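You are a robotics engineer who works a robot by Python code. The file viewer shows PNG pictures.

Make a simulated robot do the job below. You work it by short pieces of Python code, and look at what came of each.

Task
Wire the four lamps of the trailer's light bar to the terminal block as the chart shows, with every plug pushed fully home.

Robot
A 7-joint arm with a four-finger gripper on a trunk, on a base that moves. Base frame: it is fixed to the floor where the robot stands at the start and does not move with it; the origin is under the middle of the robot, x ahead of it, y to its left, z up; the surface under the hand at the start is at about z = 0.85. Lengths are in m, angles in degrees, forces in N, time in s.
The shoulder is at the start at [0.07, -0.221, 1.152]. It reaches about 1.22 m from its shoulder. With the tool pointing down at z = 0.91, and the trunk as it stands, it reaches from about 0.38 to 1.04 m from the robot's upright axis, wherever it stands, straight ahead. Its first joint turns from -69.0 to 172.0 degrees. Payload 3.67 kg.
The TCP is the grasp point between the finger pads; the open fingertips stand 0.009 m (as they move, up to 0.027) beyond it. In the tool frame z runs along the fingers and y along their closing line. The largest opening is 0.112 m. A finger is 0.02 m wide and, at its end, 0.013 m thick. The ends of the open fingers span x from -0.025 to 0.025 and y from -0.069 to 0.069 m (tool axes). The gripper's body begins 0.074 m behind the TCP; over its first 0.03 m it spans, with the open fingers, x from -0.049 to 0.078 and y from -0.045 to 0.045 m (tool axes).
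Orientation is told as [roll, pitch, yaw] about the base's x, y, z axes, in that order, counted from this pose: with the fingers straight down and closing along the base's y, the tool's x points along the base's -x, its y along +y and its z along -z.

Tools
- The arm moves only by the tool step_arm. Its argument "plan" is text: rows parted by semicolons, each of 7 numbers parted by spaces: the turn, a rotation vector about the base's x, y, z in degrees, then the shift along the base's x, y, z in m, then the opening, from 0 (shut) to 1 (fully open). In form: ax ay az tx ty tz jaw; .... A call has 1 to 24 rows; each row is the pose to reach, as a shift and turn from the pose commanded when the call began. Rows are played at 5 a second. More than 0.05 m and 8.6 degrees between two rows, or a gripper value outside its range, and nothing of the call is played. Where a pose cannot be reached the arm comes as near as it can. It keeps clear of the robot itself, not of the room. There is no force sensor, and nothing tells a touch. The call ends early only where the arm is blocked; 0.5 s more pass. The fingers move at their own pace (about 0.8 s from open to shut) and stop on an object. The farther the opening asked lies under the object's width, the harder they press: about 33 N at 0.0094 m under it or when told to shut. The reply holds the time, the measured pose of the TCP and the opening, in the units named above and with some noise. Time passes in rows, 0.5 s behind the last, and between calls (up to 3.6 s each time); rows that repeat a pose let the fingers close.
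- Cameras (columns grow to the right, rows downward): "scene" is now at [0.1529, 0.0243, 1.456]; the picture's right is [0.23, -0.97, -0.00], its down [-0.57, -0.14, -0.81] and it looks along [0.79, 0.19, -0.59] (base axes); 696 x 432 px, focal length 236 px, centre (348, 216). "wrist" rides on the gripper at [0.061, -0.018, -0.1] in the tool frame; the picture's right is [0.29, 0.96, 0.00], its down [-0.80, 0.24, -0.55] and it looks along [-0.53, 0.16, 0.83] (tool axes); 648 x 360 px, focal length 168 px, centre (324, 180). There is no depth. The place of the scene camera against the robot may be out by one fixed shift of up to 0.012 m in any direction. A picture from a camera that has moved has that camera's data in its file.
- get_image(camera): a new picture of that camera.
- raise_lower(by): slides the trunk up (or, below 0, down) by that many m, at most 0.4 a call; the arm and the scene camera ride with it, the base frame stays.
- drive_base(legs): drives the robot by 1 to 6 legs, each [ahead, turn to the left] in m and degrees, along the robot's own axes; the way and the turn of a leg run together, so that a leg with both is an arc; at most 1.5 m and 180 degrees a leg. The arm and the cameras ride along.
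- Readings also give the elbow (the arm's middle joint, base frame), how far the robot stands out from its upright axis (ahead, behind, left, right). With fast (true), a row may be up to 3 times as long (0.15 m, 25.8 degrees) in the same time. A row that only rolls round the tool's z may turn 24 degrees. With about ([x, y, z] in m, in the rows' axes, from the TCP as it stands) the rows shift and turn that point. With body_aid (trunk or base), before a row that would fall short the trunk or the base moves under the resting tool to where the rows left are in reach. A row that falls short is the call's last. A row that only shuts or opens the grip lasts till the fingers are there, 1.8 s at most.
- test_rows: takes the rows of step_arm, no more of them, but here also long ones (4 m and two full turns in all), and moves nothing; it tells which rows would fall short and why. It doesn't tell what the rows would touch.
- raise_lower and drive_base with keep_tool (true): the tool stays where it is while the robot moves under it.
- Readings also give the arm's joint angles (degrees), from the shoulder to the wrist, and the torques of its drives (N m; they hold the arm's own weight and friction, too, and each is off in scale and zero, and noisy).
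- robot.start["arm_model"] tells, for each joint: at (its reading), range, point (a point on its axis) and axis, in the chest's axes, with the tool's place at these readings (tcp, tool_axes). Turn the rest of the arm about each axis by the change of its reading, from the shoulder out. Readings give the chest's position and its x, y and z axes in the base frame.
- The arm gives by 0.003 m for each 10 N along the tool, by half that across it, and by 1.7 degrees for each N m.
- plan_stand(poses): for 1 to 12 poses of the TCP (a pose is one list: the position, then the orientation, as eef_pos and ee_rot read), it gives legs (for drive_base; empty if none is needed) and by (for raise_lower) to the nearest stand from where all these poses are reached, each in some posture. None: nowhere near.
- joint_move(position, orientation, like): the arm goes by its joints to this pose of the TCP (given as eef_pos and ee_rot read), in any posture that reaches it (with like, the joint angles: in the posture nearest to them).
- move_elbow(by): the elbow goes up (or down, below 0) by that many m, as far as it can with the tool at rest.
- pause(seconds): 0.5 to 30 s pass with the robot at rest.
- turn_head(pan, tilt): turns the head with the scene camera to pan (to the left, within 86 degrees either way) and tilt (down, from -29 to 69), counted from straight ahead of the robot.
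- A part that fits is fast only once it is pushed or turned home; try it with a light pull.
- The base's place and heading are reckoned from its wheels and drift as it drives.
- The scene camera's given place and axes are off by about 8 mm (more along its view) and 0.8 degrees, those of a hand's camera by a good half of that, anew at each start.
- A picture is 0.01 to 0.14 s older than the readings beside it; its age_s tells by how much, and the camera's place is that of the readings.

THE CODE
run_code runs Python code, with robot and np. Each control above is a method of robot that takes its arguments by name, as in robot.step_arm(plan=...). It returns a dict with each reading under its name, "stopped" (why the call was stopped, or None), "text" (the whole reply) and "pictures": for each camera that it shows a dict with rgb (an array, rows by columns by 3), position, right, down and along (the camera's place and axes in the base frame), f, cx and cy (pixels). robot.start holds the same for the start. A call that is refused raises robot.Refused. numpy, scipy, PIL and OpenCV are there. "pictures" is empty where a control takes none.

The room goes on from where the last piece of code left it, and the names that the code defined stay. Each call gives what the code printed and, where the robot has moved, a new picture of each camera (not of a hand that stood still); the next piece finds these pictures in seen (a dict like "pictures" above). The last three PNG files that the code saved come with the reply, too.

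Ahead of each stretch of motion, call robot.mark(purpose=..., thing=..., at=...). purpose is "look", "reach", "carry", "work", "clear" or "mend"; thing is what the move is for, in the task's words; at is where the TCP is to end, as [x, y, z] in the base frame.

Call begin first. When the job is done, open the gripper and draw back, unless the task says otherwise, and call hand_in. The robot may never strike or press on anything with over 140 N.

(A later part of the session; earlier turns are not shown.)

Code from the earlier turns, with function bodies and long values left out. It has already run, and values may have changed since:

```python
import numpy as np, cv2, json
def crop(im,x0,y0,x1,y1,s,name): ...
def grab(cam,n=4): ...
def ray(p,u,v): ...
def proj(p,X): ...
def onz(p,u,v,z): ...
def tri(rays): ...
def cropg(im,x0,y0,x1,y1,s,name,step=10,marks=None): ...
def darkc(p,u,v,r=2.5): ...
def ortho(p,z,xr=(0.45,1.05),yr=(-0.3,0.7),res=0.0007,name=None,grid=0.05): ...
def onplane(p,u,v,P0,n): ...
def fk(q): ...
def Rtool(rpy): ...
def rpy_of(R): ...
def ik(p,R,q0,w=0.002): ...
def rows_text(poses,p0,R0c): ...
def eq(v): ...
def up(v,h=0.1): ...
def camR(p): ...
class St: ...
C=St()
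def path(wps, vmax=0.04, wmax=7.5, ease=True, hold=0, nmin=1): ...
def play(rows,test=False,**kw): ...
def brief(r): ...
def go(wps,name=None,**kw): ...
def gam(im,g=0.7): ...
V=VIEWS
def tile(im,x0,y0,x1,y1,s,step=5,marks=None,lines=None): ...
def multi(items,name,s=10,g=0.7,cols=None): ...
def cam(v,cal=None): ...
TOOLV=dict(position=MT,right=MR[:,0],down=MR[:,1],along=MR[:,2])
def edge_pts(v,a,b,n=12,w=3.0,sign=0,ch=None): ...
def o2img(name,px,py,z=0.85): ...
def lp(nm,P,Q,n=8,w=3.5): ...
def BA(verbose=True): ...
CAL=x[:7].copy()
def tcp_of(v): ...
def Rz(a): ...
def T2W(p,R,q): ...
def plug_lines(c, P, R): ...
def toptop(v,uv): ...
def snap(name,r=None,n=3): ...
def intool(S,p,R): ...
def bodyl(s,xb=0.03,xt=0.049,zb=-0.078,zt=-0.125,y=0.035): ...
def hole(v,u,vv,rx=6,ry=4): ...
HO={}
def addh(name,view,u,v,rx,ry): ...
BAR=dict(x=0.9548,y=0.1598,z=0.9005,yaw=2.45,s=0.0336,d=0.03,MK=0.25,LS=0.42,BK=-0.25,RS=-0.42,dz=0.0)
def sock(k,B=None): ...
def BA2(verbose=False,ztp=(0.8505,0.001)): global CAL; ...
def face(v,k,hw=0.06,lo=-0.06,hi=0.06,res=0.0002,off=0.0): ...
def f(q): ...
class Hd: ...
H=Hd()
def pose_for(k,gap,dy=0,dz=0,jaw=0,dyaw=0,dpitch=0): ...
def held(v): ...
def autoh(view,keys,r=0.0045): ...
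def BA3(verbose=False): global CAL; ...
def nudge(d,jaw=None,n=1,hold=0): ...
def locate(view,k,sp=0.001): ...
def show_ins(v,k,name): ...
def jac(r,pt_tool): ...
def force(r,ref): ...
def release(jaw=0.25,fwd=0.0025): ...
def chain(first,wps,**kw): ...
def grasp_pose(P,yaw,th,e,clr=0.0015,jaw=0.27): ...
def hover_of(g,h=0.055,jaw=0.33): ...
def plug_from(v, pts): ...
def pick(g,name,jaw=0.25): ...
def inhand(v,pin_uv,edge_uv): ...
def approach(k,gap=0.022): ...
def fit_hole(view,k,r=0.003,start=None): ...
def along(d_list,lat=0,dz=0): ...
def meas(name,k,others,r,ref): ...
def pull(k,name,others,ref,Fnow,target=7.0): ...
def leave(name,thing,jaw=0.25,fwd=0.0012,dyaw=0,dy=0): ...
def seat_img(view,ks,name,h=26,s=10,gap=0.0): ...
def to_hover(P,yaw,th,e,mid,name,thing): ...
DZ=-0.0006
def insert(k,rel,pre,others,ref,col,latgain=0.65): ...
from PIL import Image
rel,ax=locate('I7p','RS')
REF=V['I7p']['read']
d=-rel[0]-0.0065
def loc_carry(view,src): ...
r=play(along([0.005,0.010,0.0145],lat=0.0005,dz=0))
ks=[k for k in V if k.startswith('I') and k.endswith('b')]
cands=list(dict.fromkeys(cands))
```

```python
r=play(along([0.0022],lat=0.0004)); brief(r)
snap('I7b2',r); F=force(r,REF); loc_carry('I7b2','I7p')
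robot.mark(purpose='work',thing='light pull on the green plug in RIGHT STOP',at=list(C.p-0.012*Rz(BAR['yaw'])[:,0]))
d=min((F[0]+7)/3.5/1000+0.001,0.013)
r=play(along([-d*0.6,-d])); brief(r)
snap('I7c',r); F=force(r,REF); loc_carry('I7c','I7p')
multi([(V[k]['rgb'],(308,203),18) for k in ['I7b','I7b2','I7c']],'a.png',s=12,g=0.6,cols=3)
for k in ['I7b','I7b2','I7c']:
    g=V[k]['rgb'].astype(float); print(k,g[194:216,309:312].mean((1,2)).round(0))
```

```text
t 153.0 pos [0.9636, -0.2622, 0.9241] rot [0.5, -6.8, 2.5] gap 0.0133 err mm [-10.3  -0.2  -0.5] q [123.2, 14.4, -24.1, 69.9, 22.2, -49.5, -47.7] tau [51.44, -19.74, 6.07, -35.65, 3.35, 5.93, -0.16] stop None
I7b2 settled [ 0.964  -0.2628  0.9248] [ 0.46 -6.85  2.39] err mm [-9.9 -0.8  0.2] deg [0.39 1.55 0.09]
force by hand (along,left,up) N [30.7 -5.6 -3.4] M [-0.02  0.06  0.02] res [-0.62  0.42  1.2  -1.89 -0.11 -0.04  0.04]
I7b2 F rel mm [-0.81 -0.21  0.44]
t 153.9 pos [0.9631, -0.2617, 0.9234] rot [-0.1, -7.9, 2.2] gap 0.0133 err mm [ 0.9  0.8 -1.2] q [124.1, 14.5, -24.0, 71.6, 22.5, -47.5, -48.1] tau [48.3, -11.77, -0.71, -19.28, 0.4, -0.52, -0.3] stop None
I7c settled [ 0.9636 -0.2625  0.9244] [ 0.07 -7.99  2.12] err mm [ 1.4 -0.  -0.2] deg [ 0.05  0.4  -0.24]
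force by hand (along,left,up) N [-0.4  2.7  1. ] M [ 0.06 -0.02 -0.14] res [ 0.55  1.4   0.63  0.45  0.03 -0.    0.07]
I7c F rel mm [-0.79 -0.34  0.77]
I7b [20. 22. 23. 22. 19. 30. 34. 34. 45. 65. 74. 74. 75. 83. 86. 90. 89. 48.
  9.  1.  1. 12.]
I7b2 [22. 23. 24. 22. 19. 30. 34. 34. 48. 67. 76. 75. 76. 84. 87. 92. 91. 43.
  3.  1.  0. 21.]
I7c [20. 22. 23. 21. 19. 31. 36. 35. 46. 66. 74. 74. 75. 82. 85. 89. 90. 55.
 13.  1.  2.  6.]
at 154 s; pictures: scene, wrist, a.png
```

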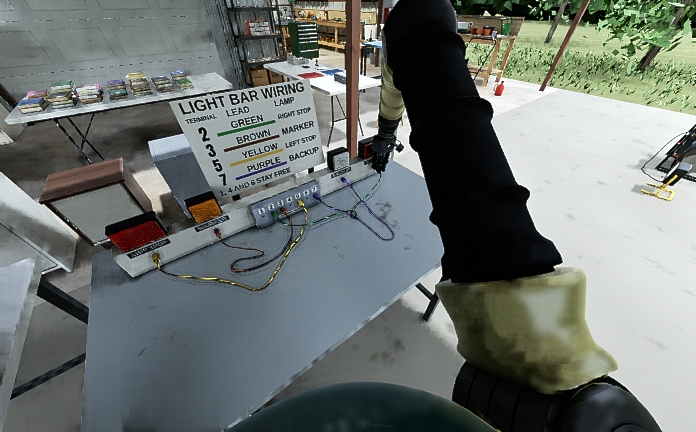

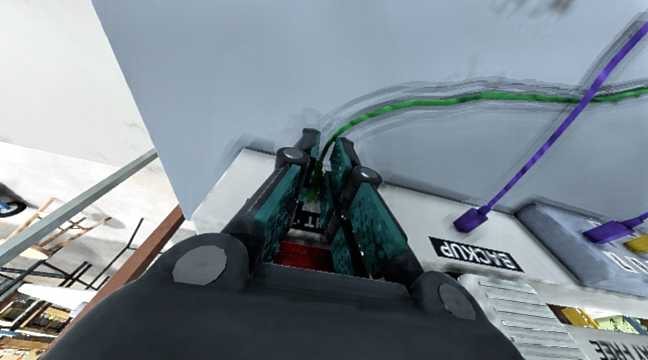

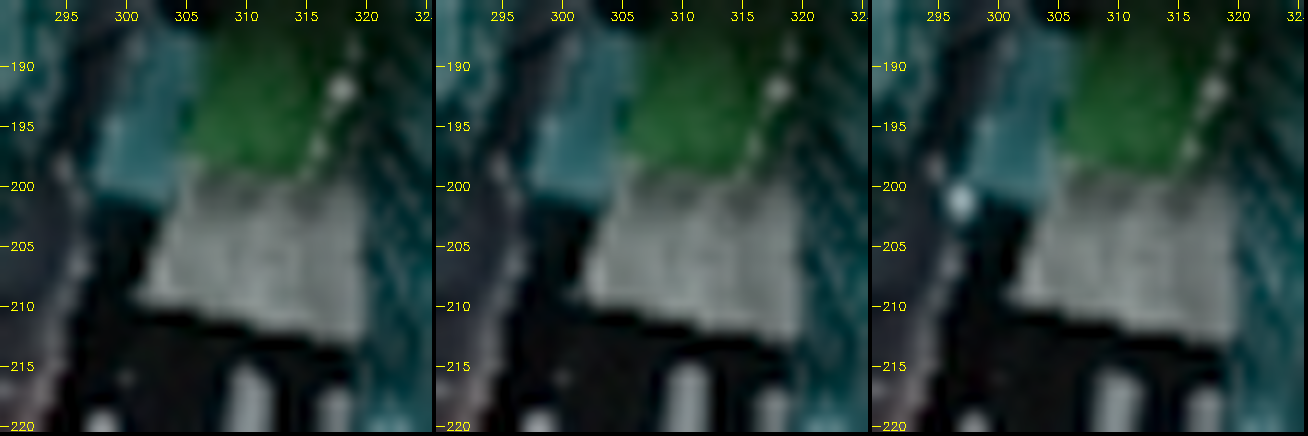

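```python
r=play(along([-0.0022])); brief(r)
snap('I7d',r); F=force(r,REF); loc_carry('I7d','I7p')
multi([(V[k]['rgb'],(308,203),18) for k in ['I7b2','I7c','I7d']],'a.png',s=12,g=0.6,cols=3)
for k in ['I7b2','I7c','I7d']:
    g=V[k]['rgb'].astype(float); print(k,g[194:216,309:312].mean((1,2)).round(0))
```

```text
t 154.4 pos [0.9636, -0.2632, 0.9243] rot [0.1, -8.2, 2.3] gap 0.0133 err mm [ 3.6 -0.6 -0.3] q [124.3, 14.5, -23.8, 71.9, 22.5, -47.1, -48.2] tau [47.4, -11.5, -3.91, -16.74, -0.34, -2.31, -0.33] stop None
I7d settled [ 0.9618 -0.2623  0.9233] [ 0.06 -8.13  2.13] err mm [ 1.8  0.3 -1.3] deg [ 0.05  0.26 -0.23]
force by hand (along,left,up) N [-9.2  5.1  3.7] M [ 0.09 -0.01 -0.19] res [-0.39  0.08 -0.72 -0.34  0.08 -0.04  0.09]
I7d F rel mm [-2.49  0.03 -0.25]
I7b2 [22. 23. 24. 22. 19. 30. 34. 34. 48. 67. 76. 75. 76. 84. 87. 92. 91. 43.
  3.  1.  0. 21.]
I7c [20. 22. 23. 21. 19. 31. 36. 35. 46. 66. 74. 74. 75. 82. 85. 89. 90. 55.
 13.  1.  2.  6.]
I7d [22. 24. 25. 24. 24. 35. 39. 39. 49. 71. 79. 78. 79. 87. 90. 94. 97. 69.
 21.  1.  2.  3.]
at 154 s; pictures: scene, wrist, a.png
```

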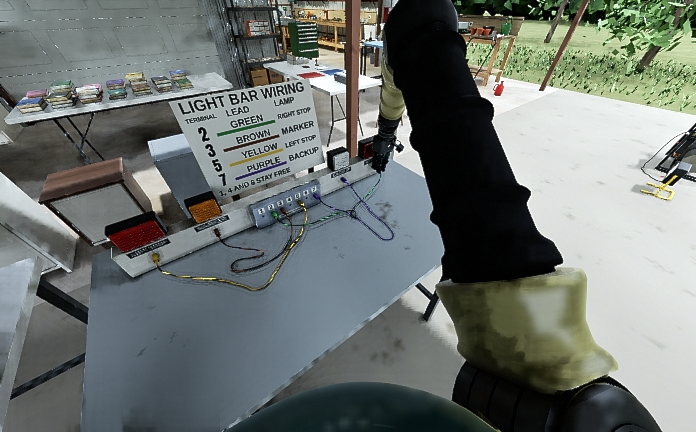

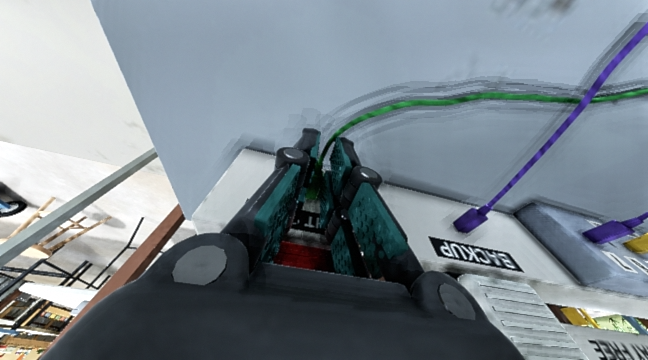

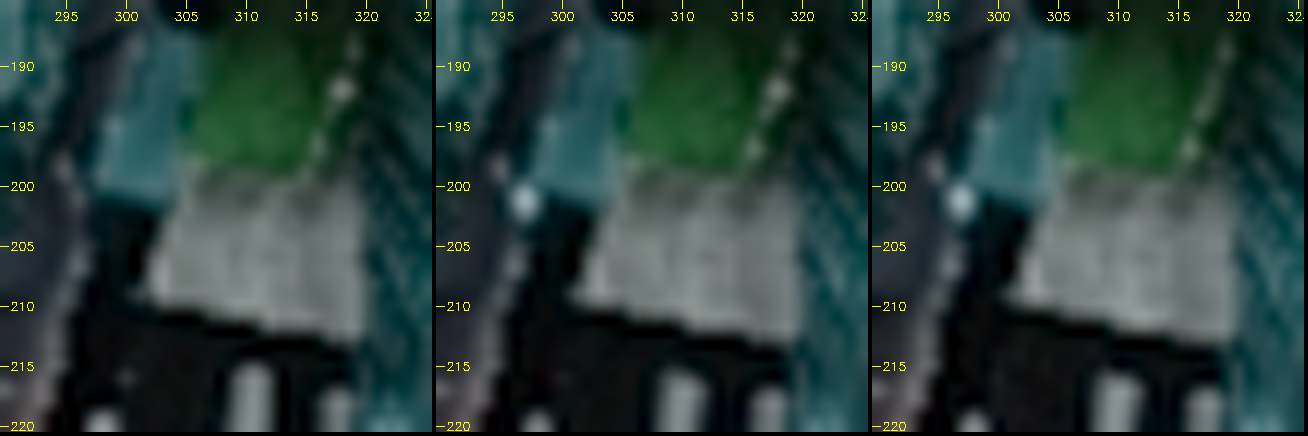

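```python
r=leave('I8','green plug in RIGHT STOP',fwd=0.0025,dy=0.004)
snap('I8',r); V['I8']['d']=V['I7p']['d']
seat_img('I8',['RS','BK','7'],'a.png')
Image.fromarray(np.clip(V['I8']['rgb'],0,255).astype(np.uint8)).resize((1296,720),Image.LANCZOS).save('b.png')
```

```text
t 156.4 pos [0.934, -0.2609, 0.9666] rot [0.3, -7.9, 2.6] gap 0.0299 err mm [-0.3 -1.3  0. ] q [129.5, 13.9, -25.6, 76.5, 21.9, -48.1, -49.7] tau [44.41, -12.55, -2.87, -20.51, 0.03, 0.01, -0.2] stop None
I8 settled [ 0.9339 -0.2622  0.9679] [ 0.29 -7.94  2.44] err mm [-0.4 -2.6  1.3] deg [0.27 0.46 0.12]
at 156 s; pictures: scene, wrist, a.png, b.png
```

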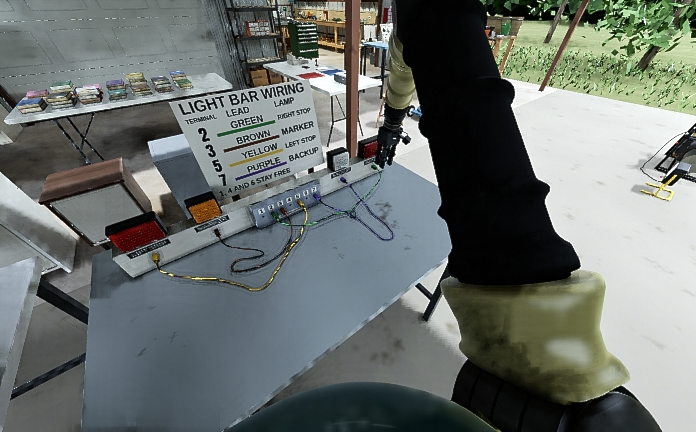

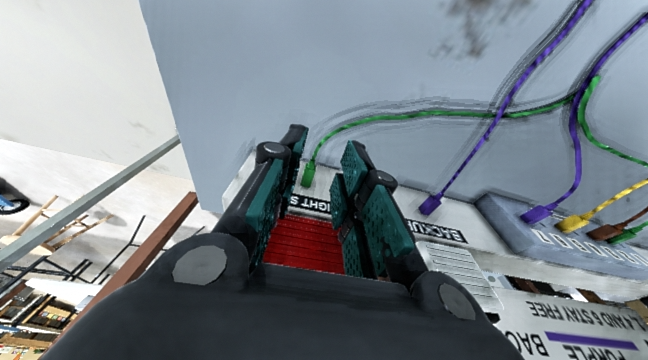

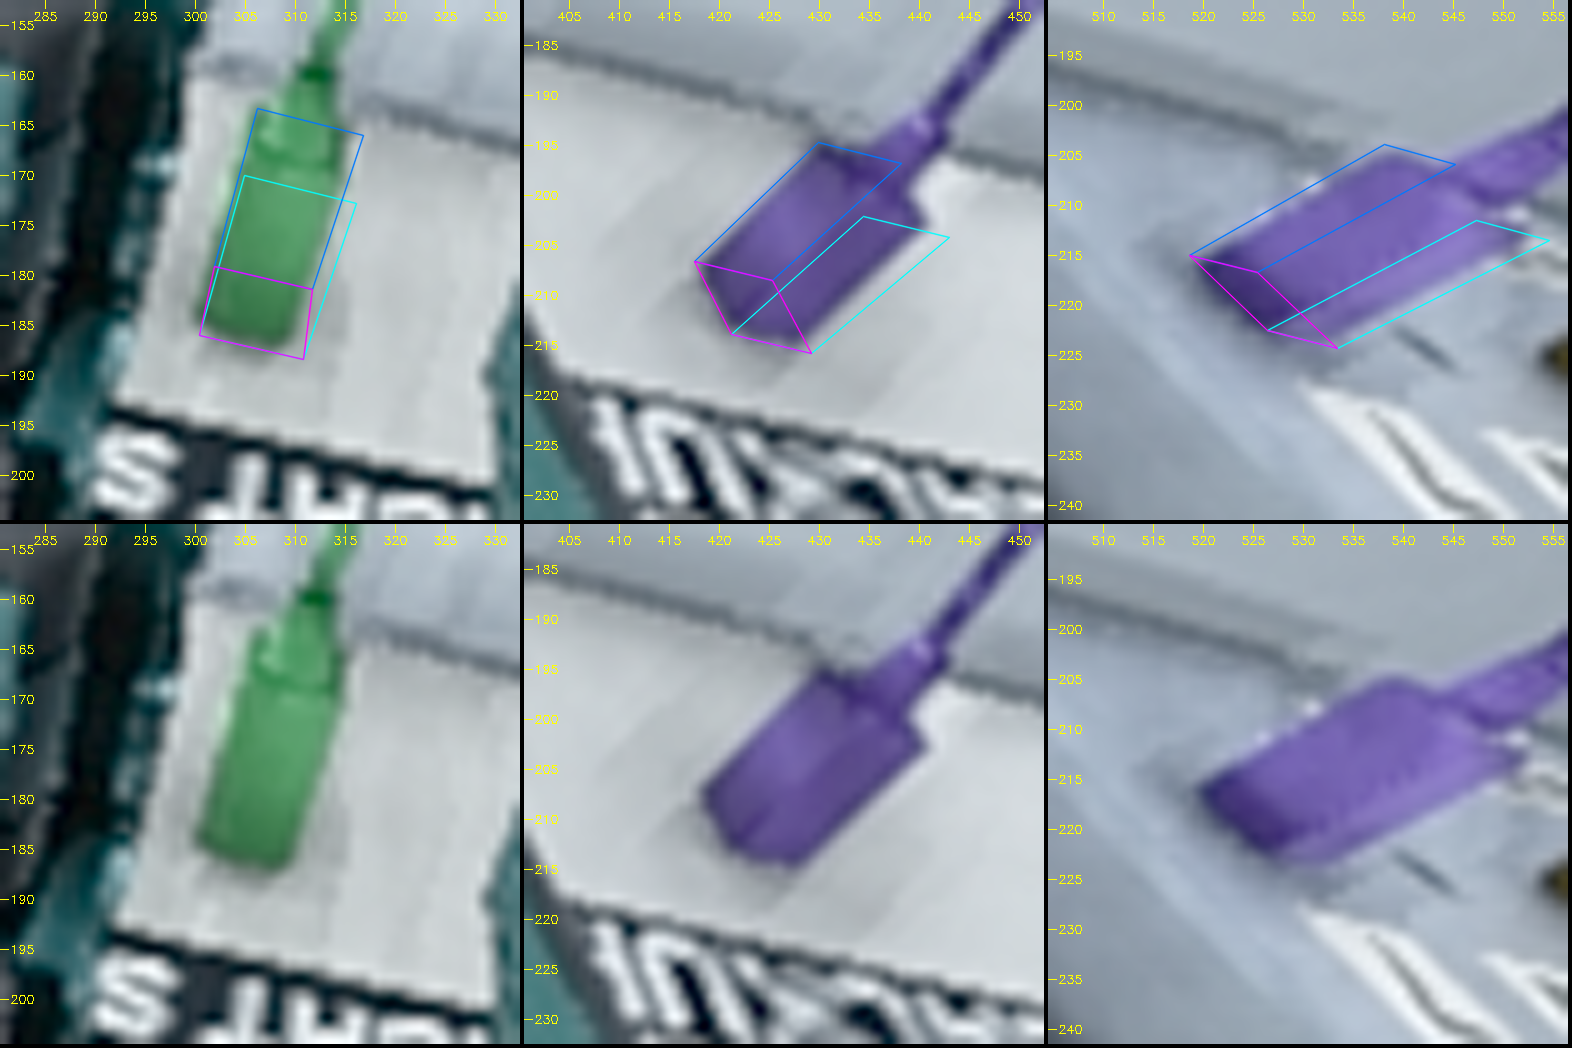

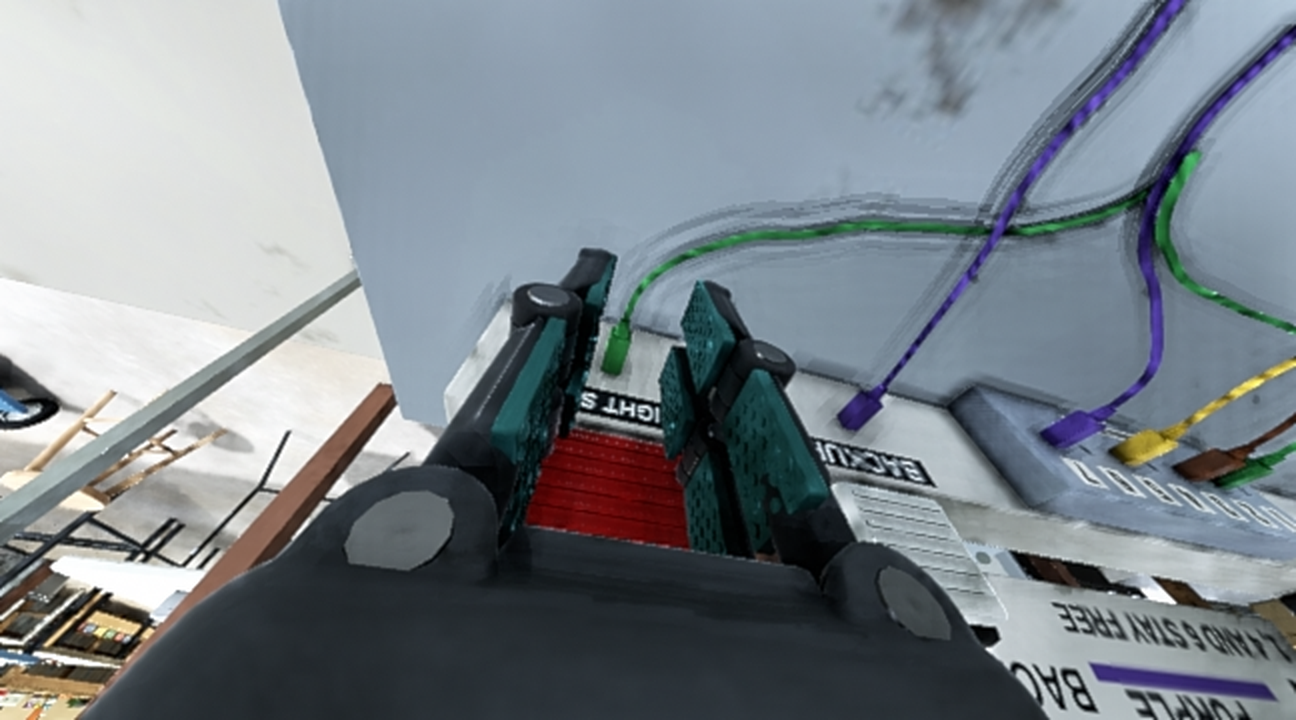

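```python
print(sock('4'))
wps=[np.r_[0.89,-0.22,1.015,0,-8,2.4,0.55],np.r_[0.80,-0.02,1.05,0,-12,2.4,1.0]]
rows=path(wps)
print(len(rows)); print(play(rows,test=True))
robot.mark(purpose='clear',thing='hand away from the wired light bar',at=list(wps[-1][:3]))
r=play(rows); brief(r)
snap('Z',r)
Image.fromarray(np.clip(V['Z']['rgb'],0,255).astype(np.uint8)).resize((1620,900),Image.LANCZOS).save('a.png')
s=grab('scene',4)
im=Image.fromarray(np.clip(s['rgb'],0,255).astype(np.uint8)).crop((95,85,425,305)).resize((1650,1100),Image.LANCZOS); im.save('b.png')
```

```text
[0.95743837 0.1579709  0.89972492]
9
every row is in reach
t 158.7 pos [0.8023, -0.0192, 1.0518] rot [0.3, -11.8, 2.8] gap 0.111 err mm [2.3 0.8 1.8] q [154.1, -1.5, -18.6, 115.2, 27.5, -32.6, -47.1] tau [31.04, -2.1, -2.22, -17.04, -0.09, 0.11, -0.18] stop None
Z settled [ 0.8006 -0.0189  1.0512] [  0.25 -11.73   2.62] err mm [0.6 1.1 1.2] deg [0.23 0.28 0.27]
at 159 s; pictures: scene, wrist, a.png, b.png
```

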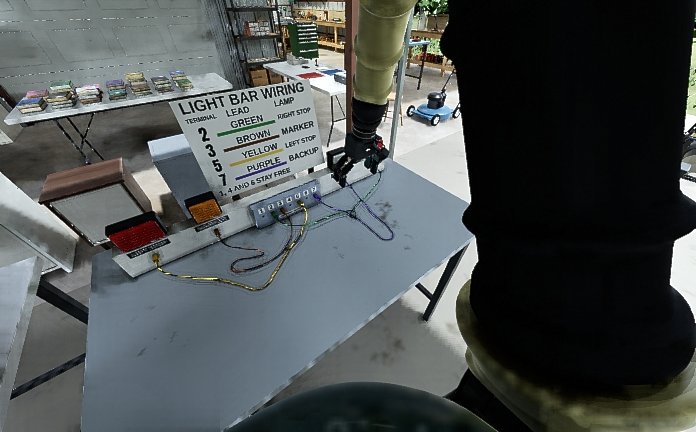

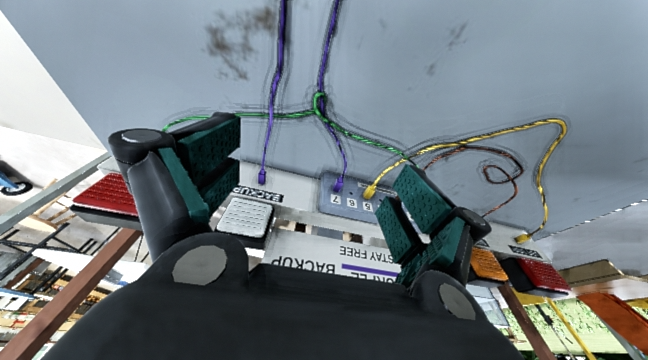

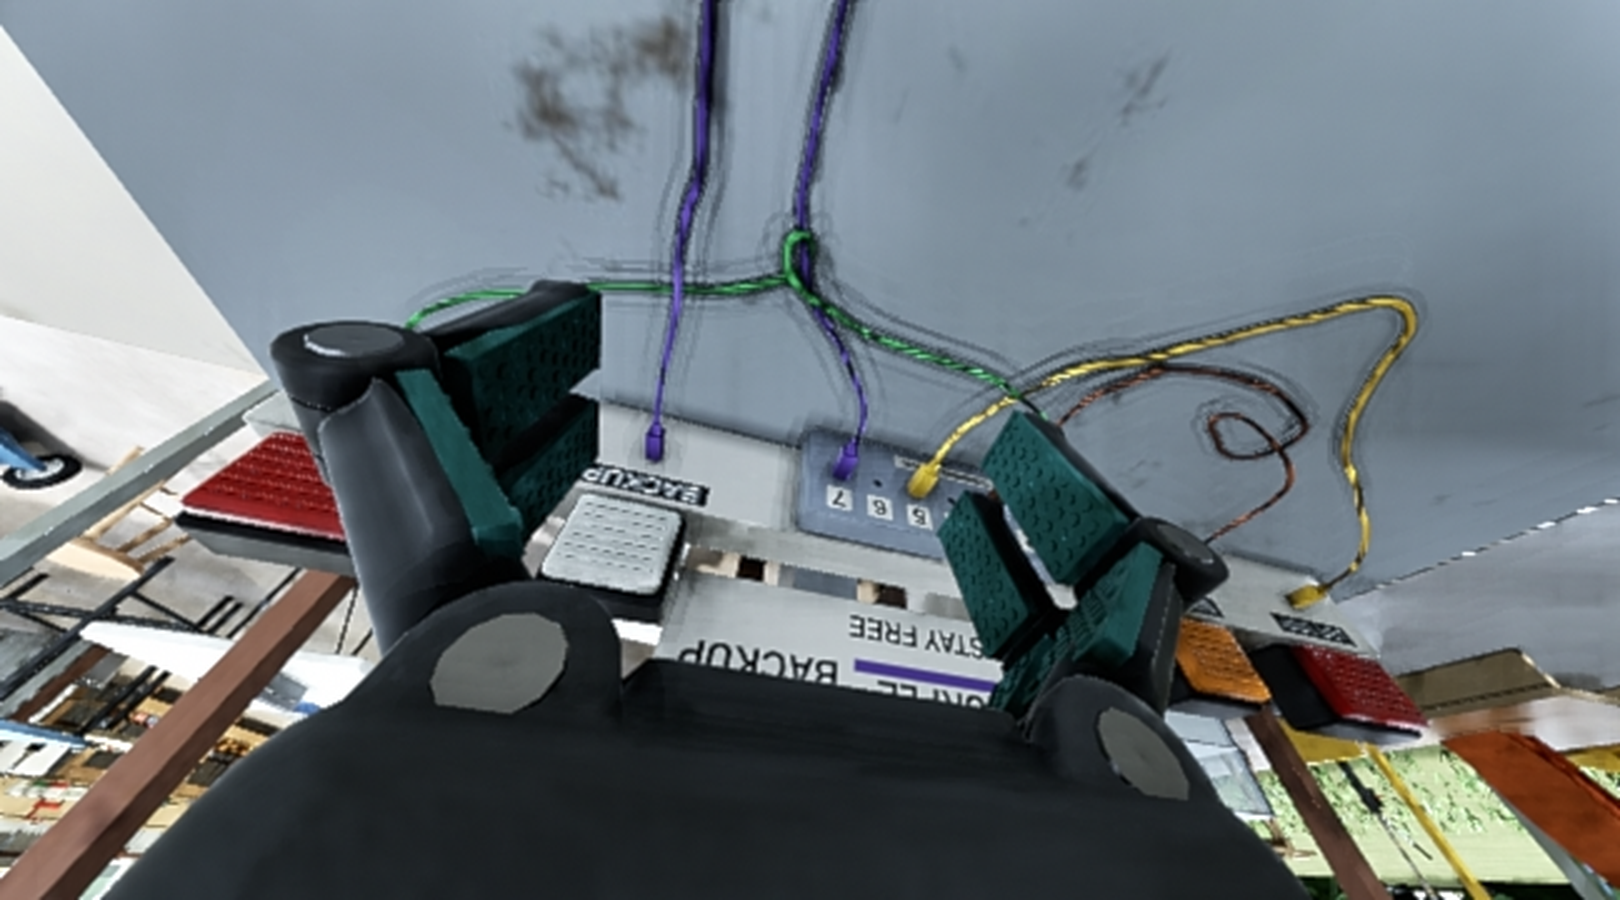

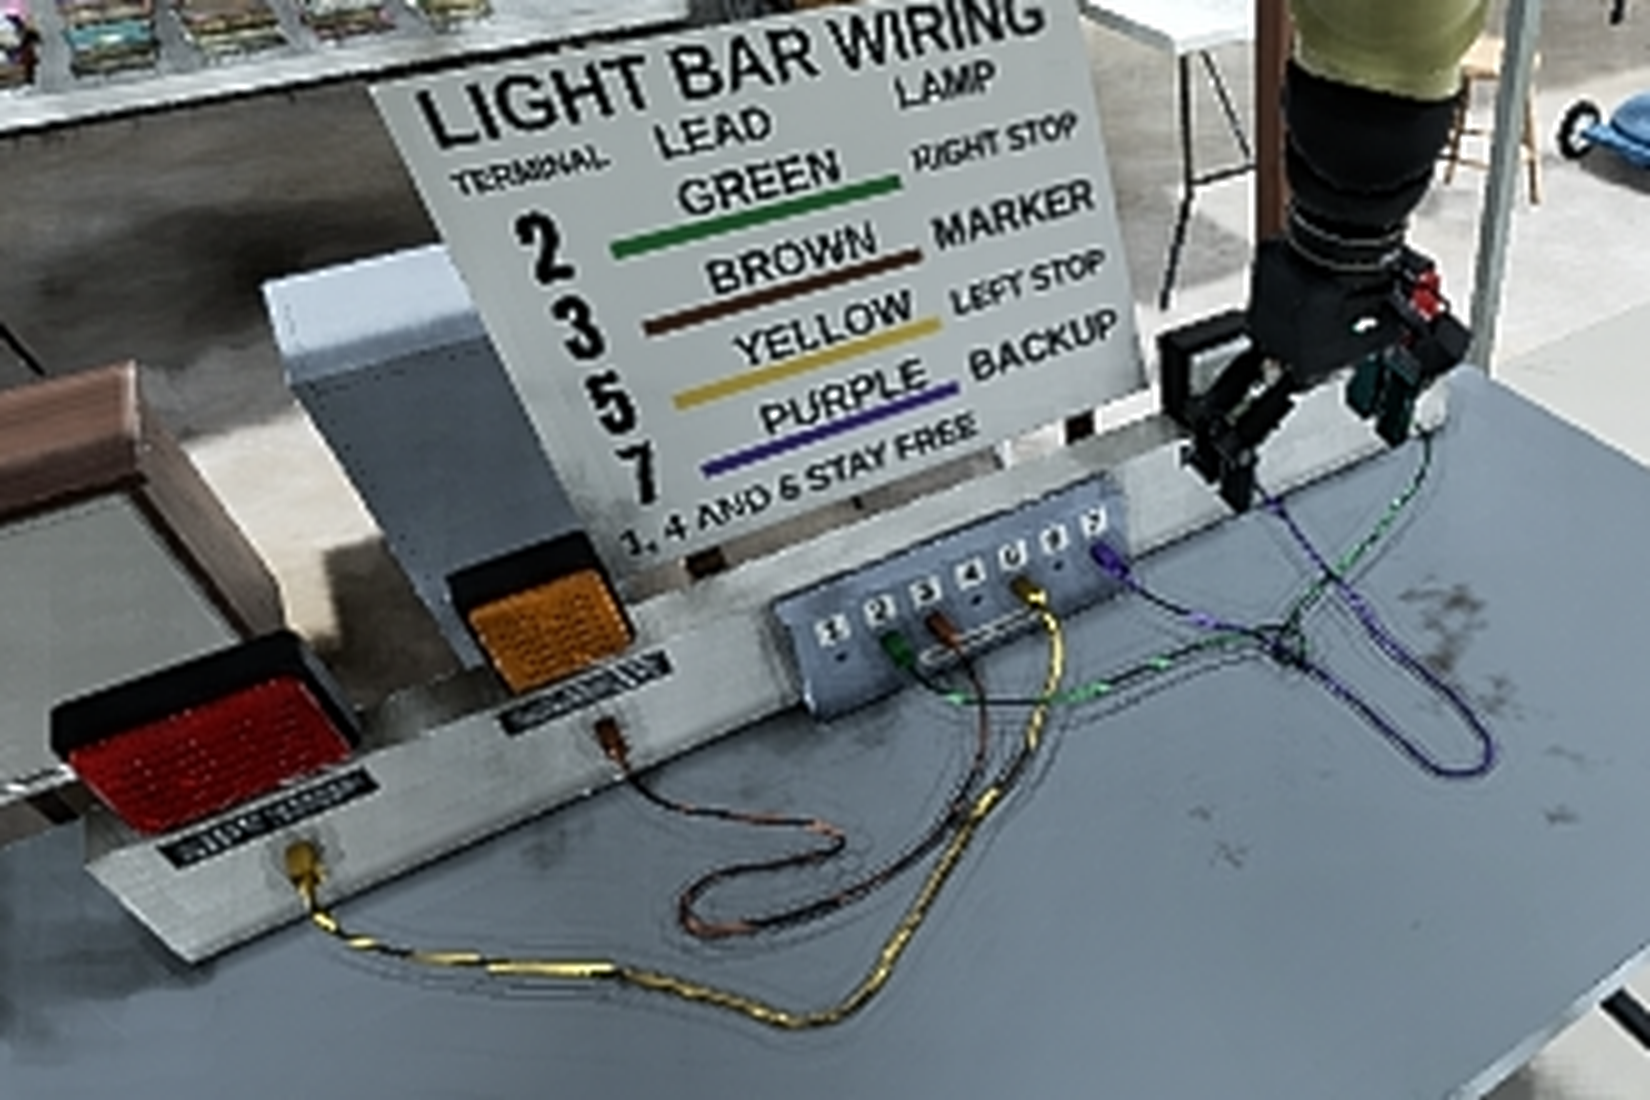

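```python
seat_img('I8',['5','3','2'],'a.png')
V['Z']['d']=V['I7p']['d']
seat_img('Z',['BK','7','5','LS'],'b.png',h=16,s=12)
c=cam(s); Rb=Rz(BAR['yaw']); it=[]
for k in ['LS','MK','2','3']:
    P=sock(k)-Rb[:,0]*0.013; it.append((s['rgb'],proj(c,P),12))
multi(it,'c.png',s=16,g=0.6,cols=4)
```

```text
at 159 s; pictures: a.png, b.png, c.png
```

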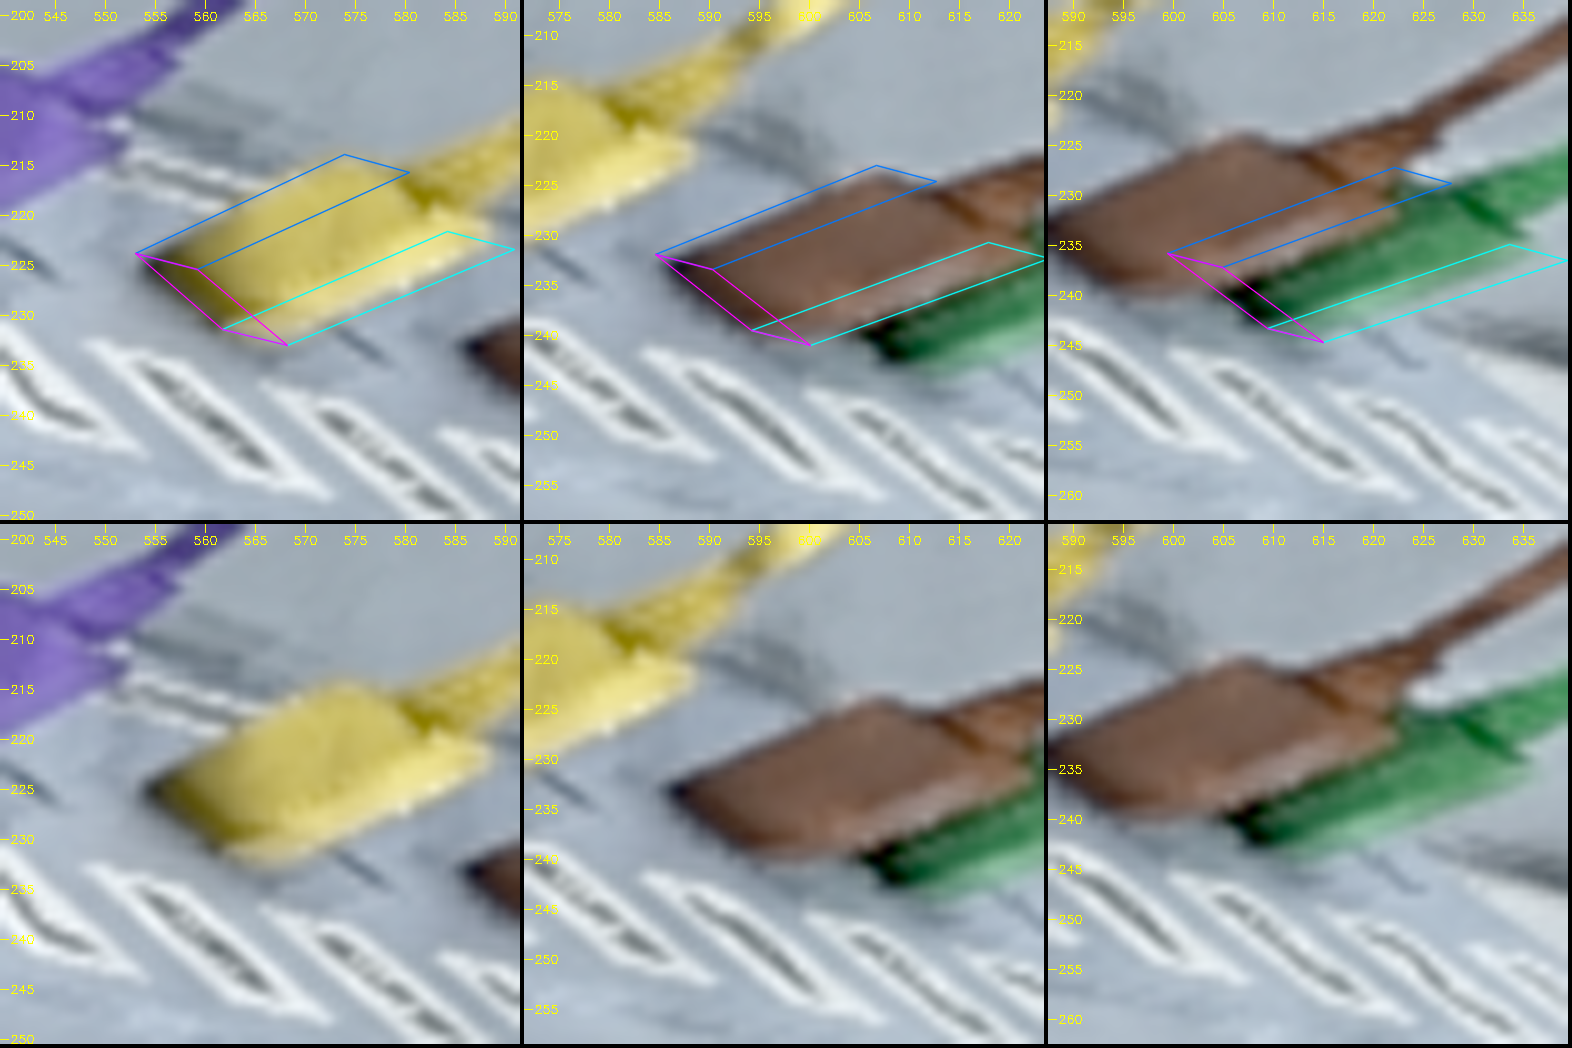

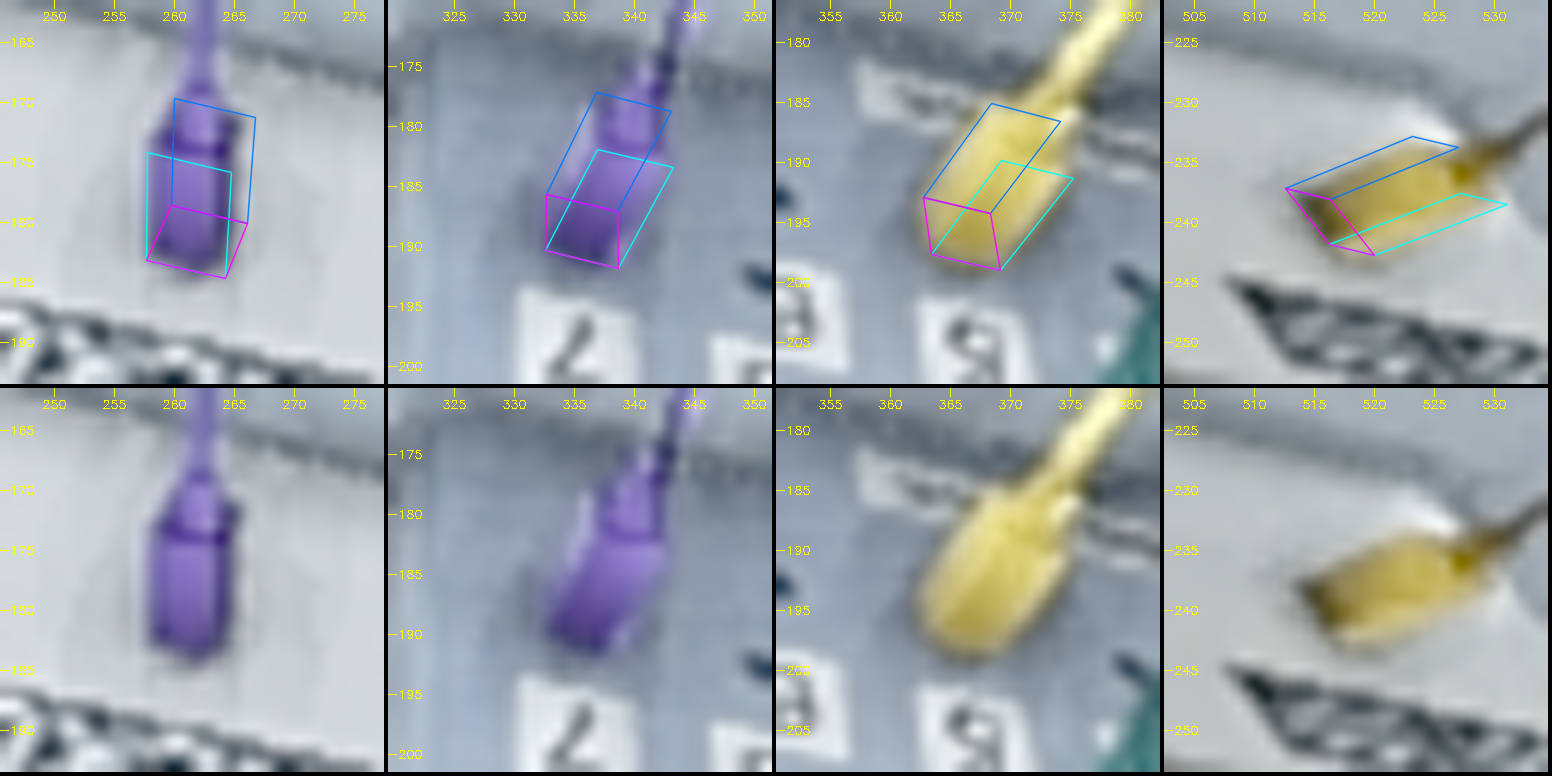

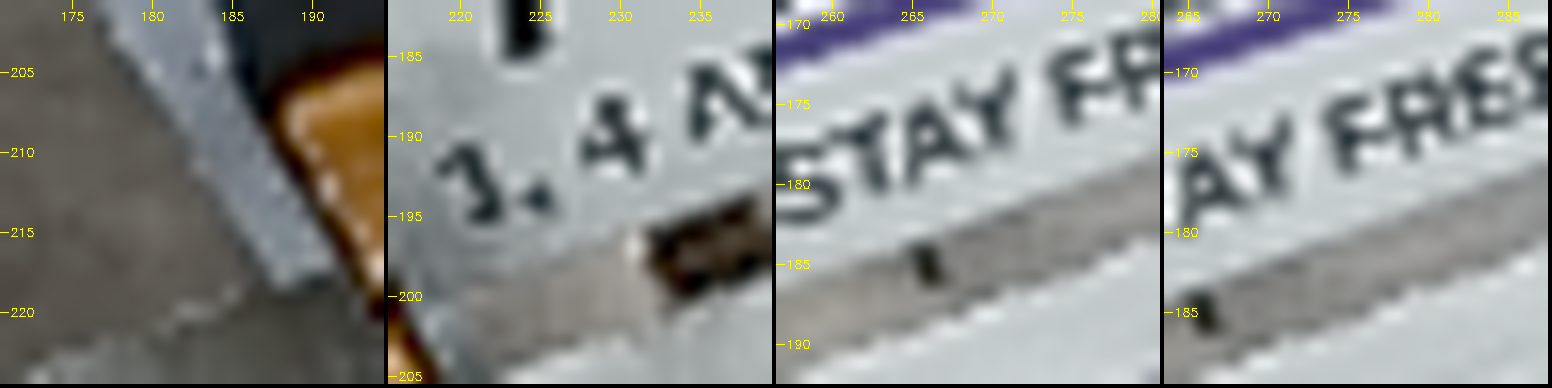

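Request:
hand_in()

```text
Handed in.
```

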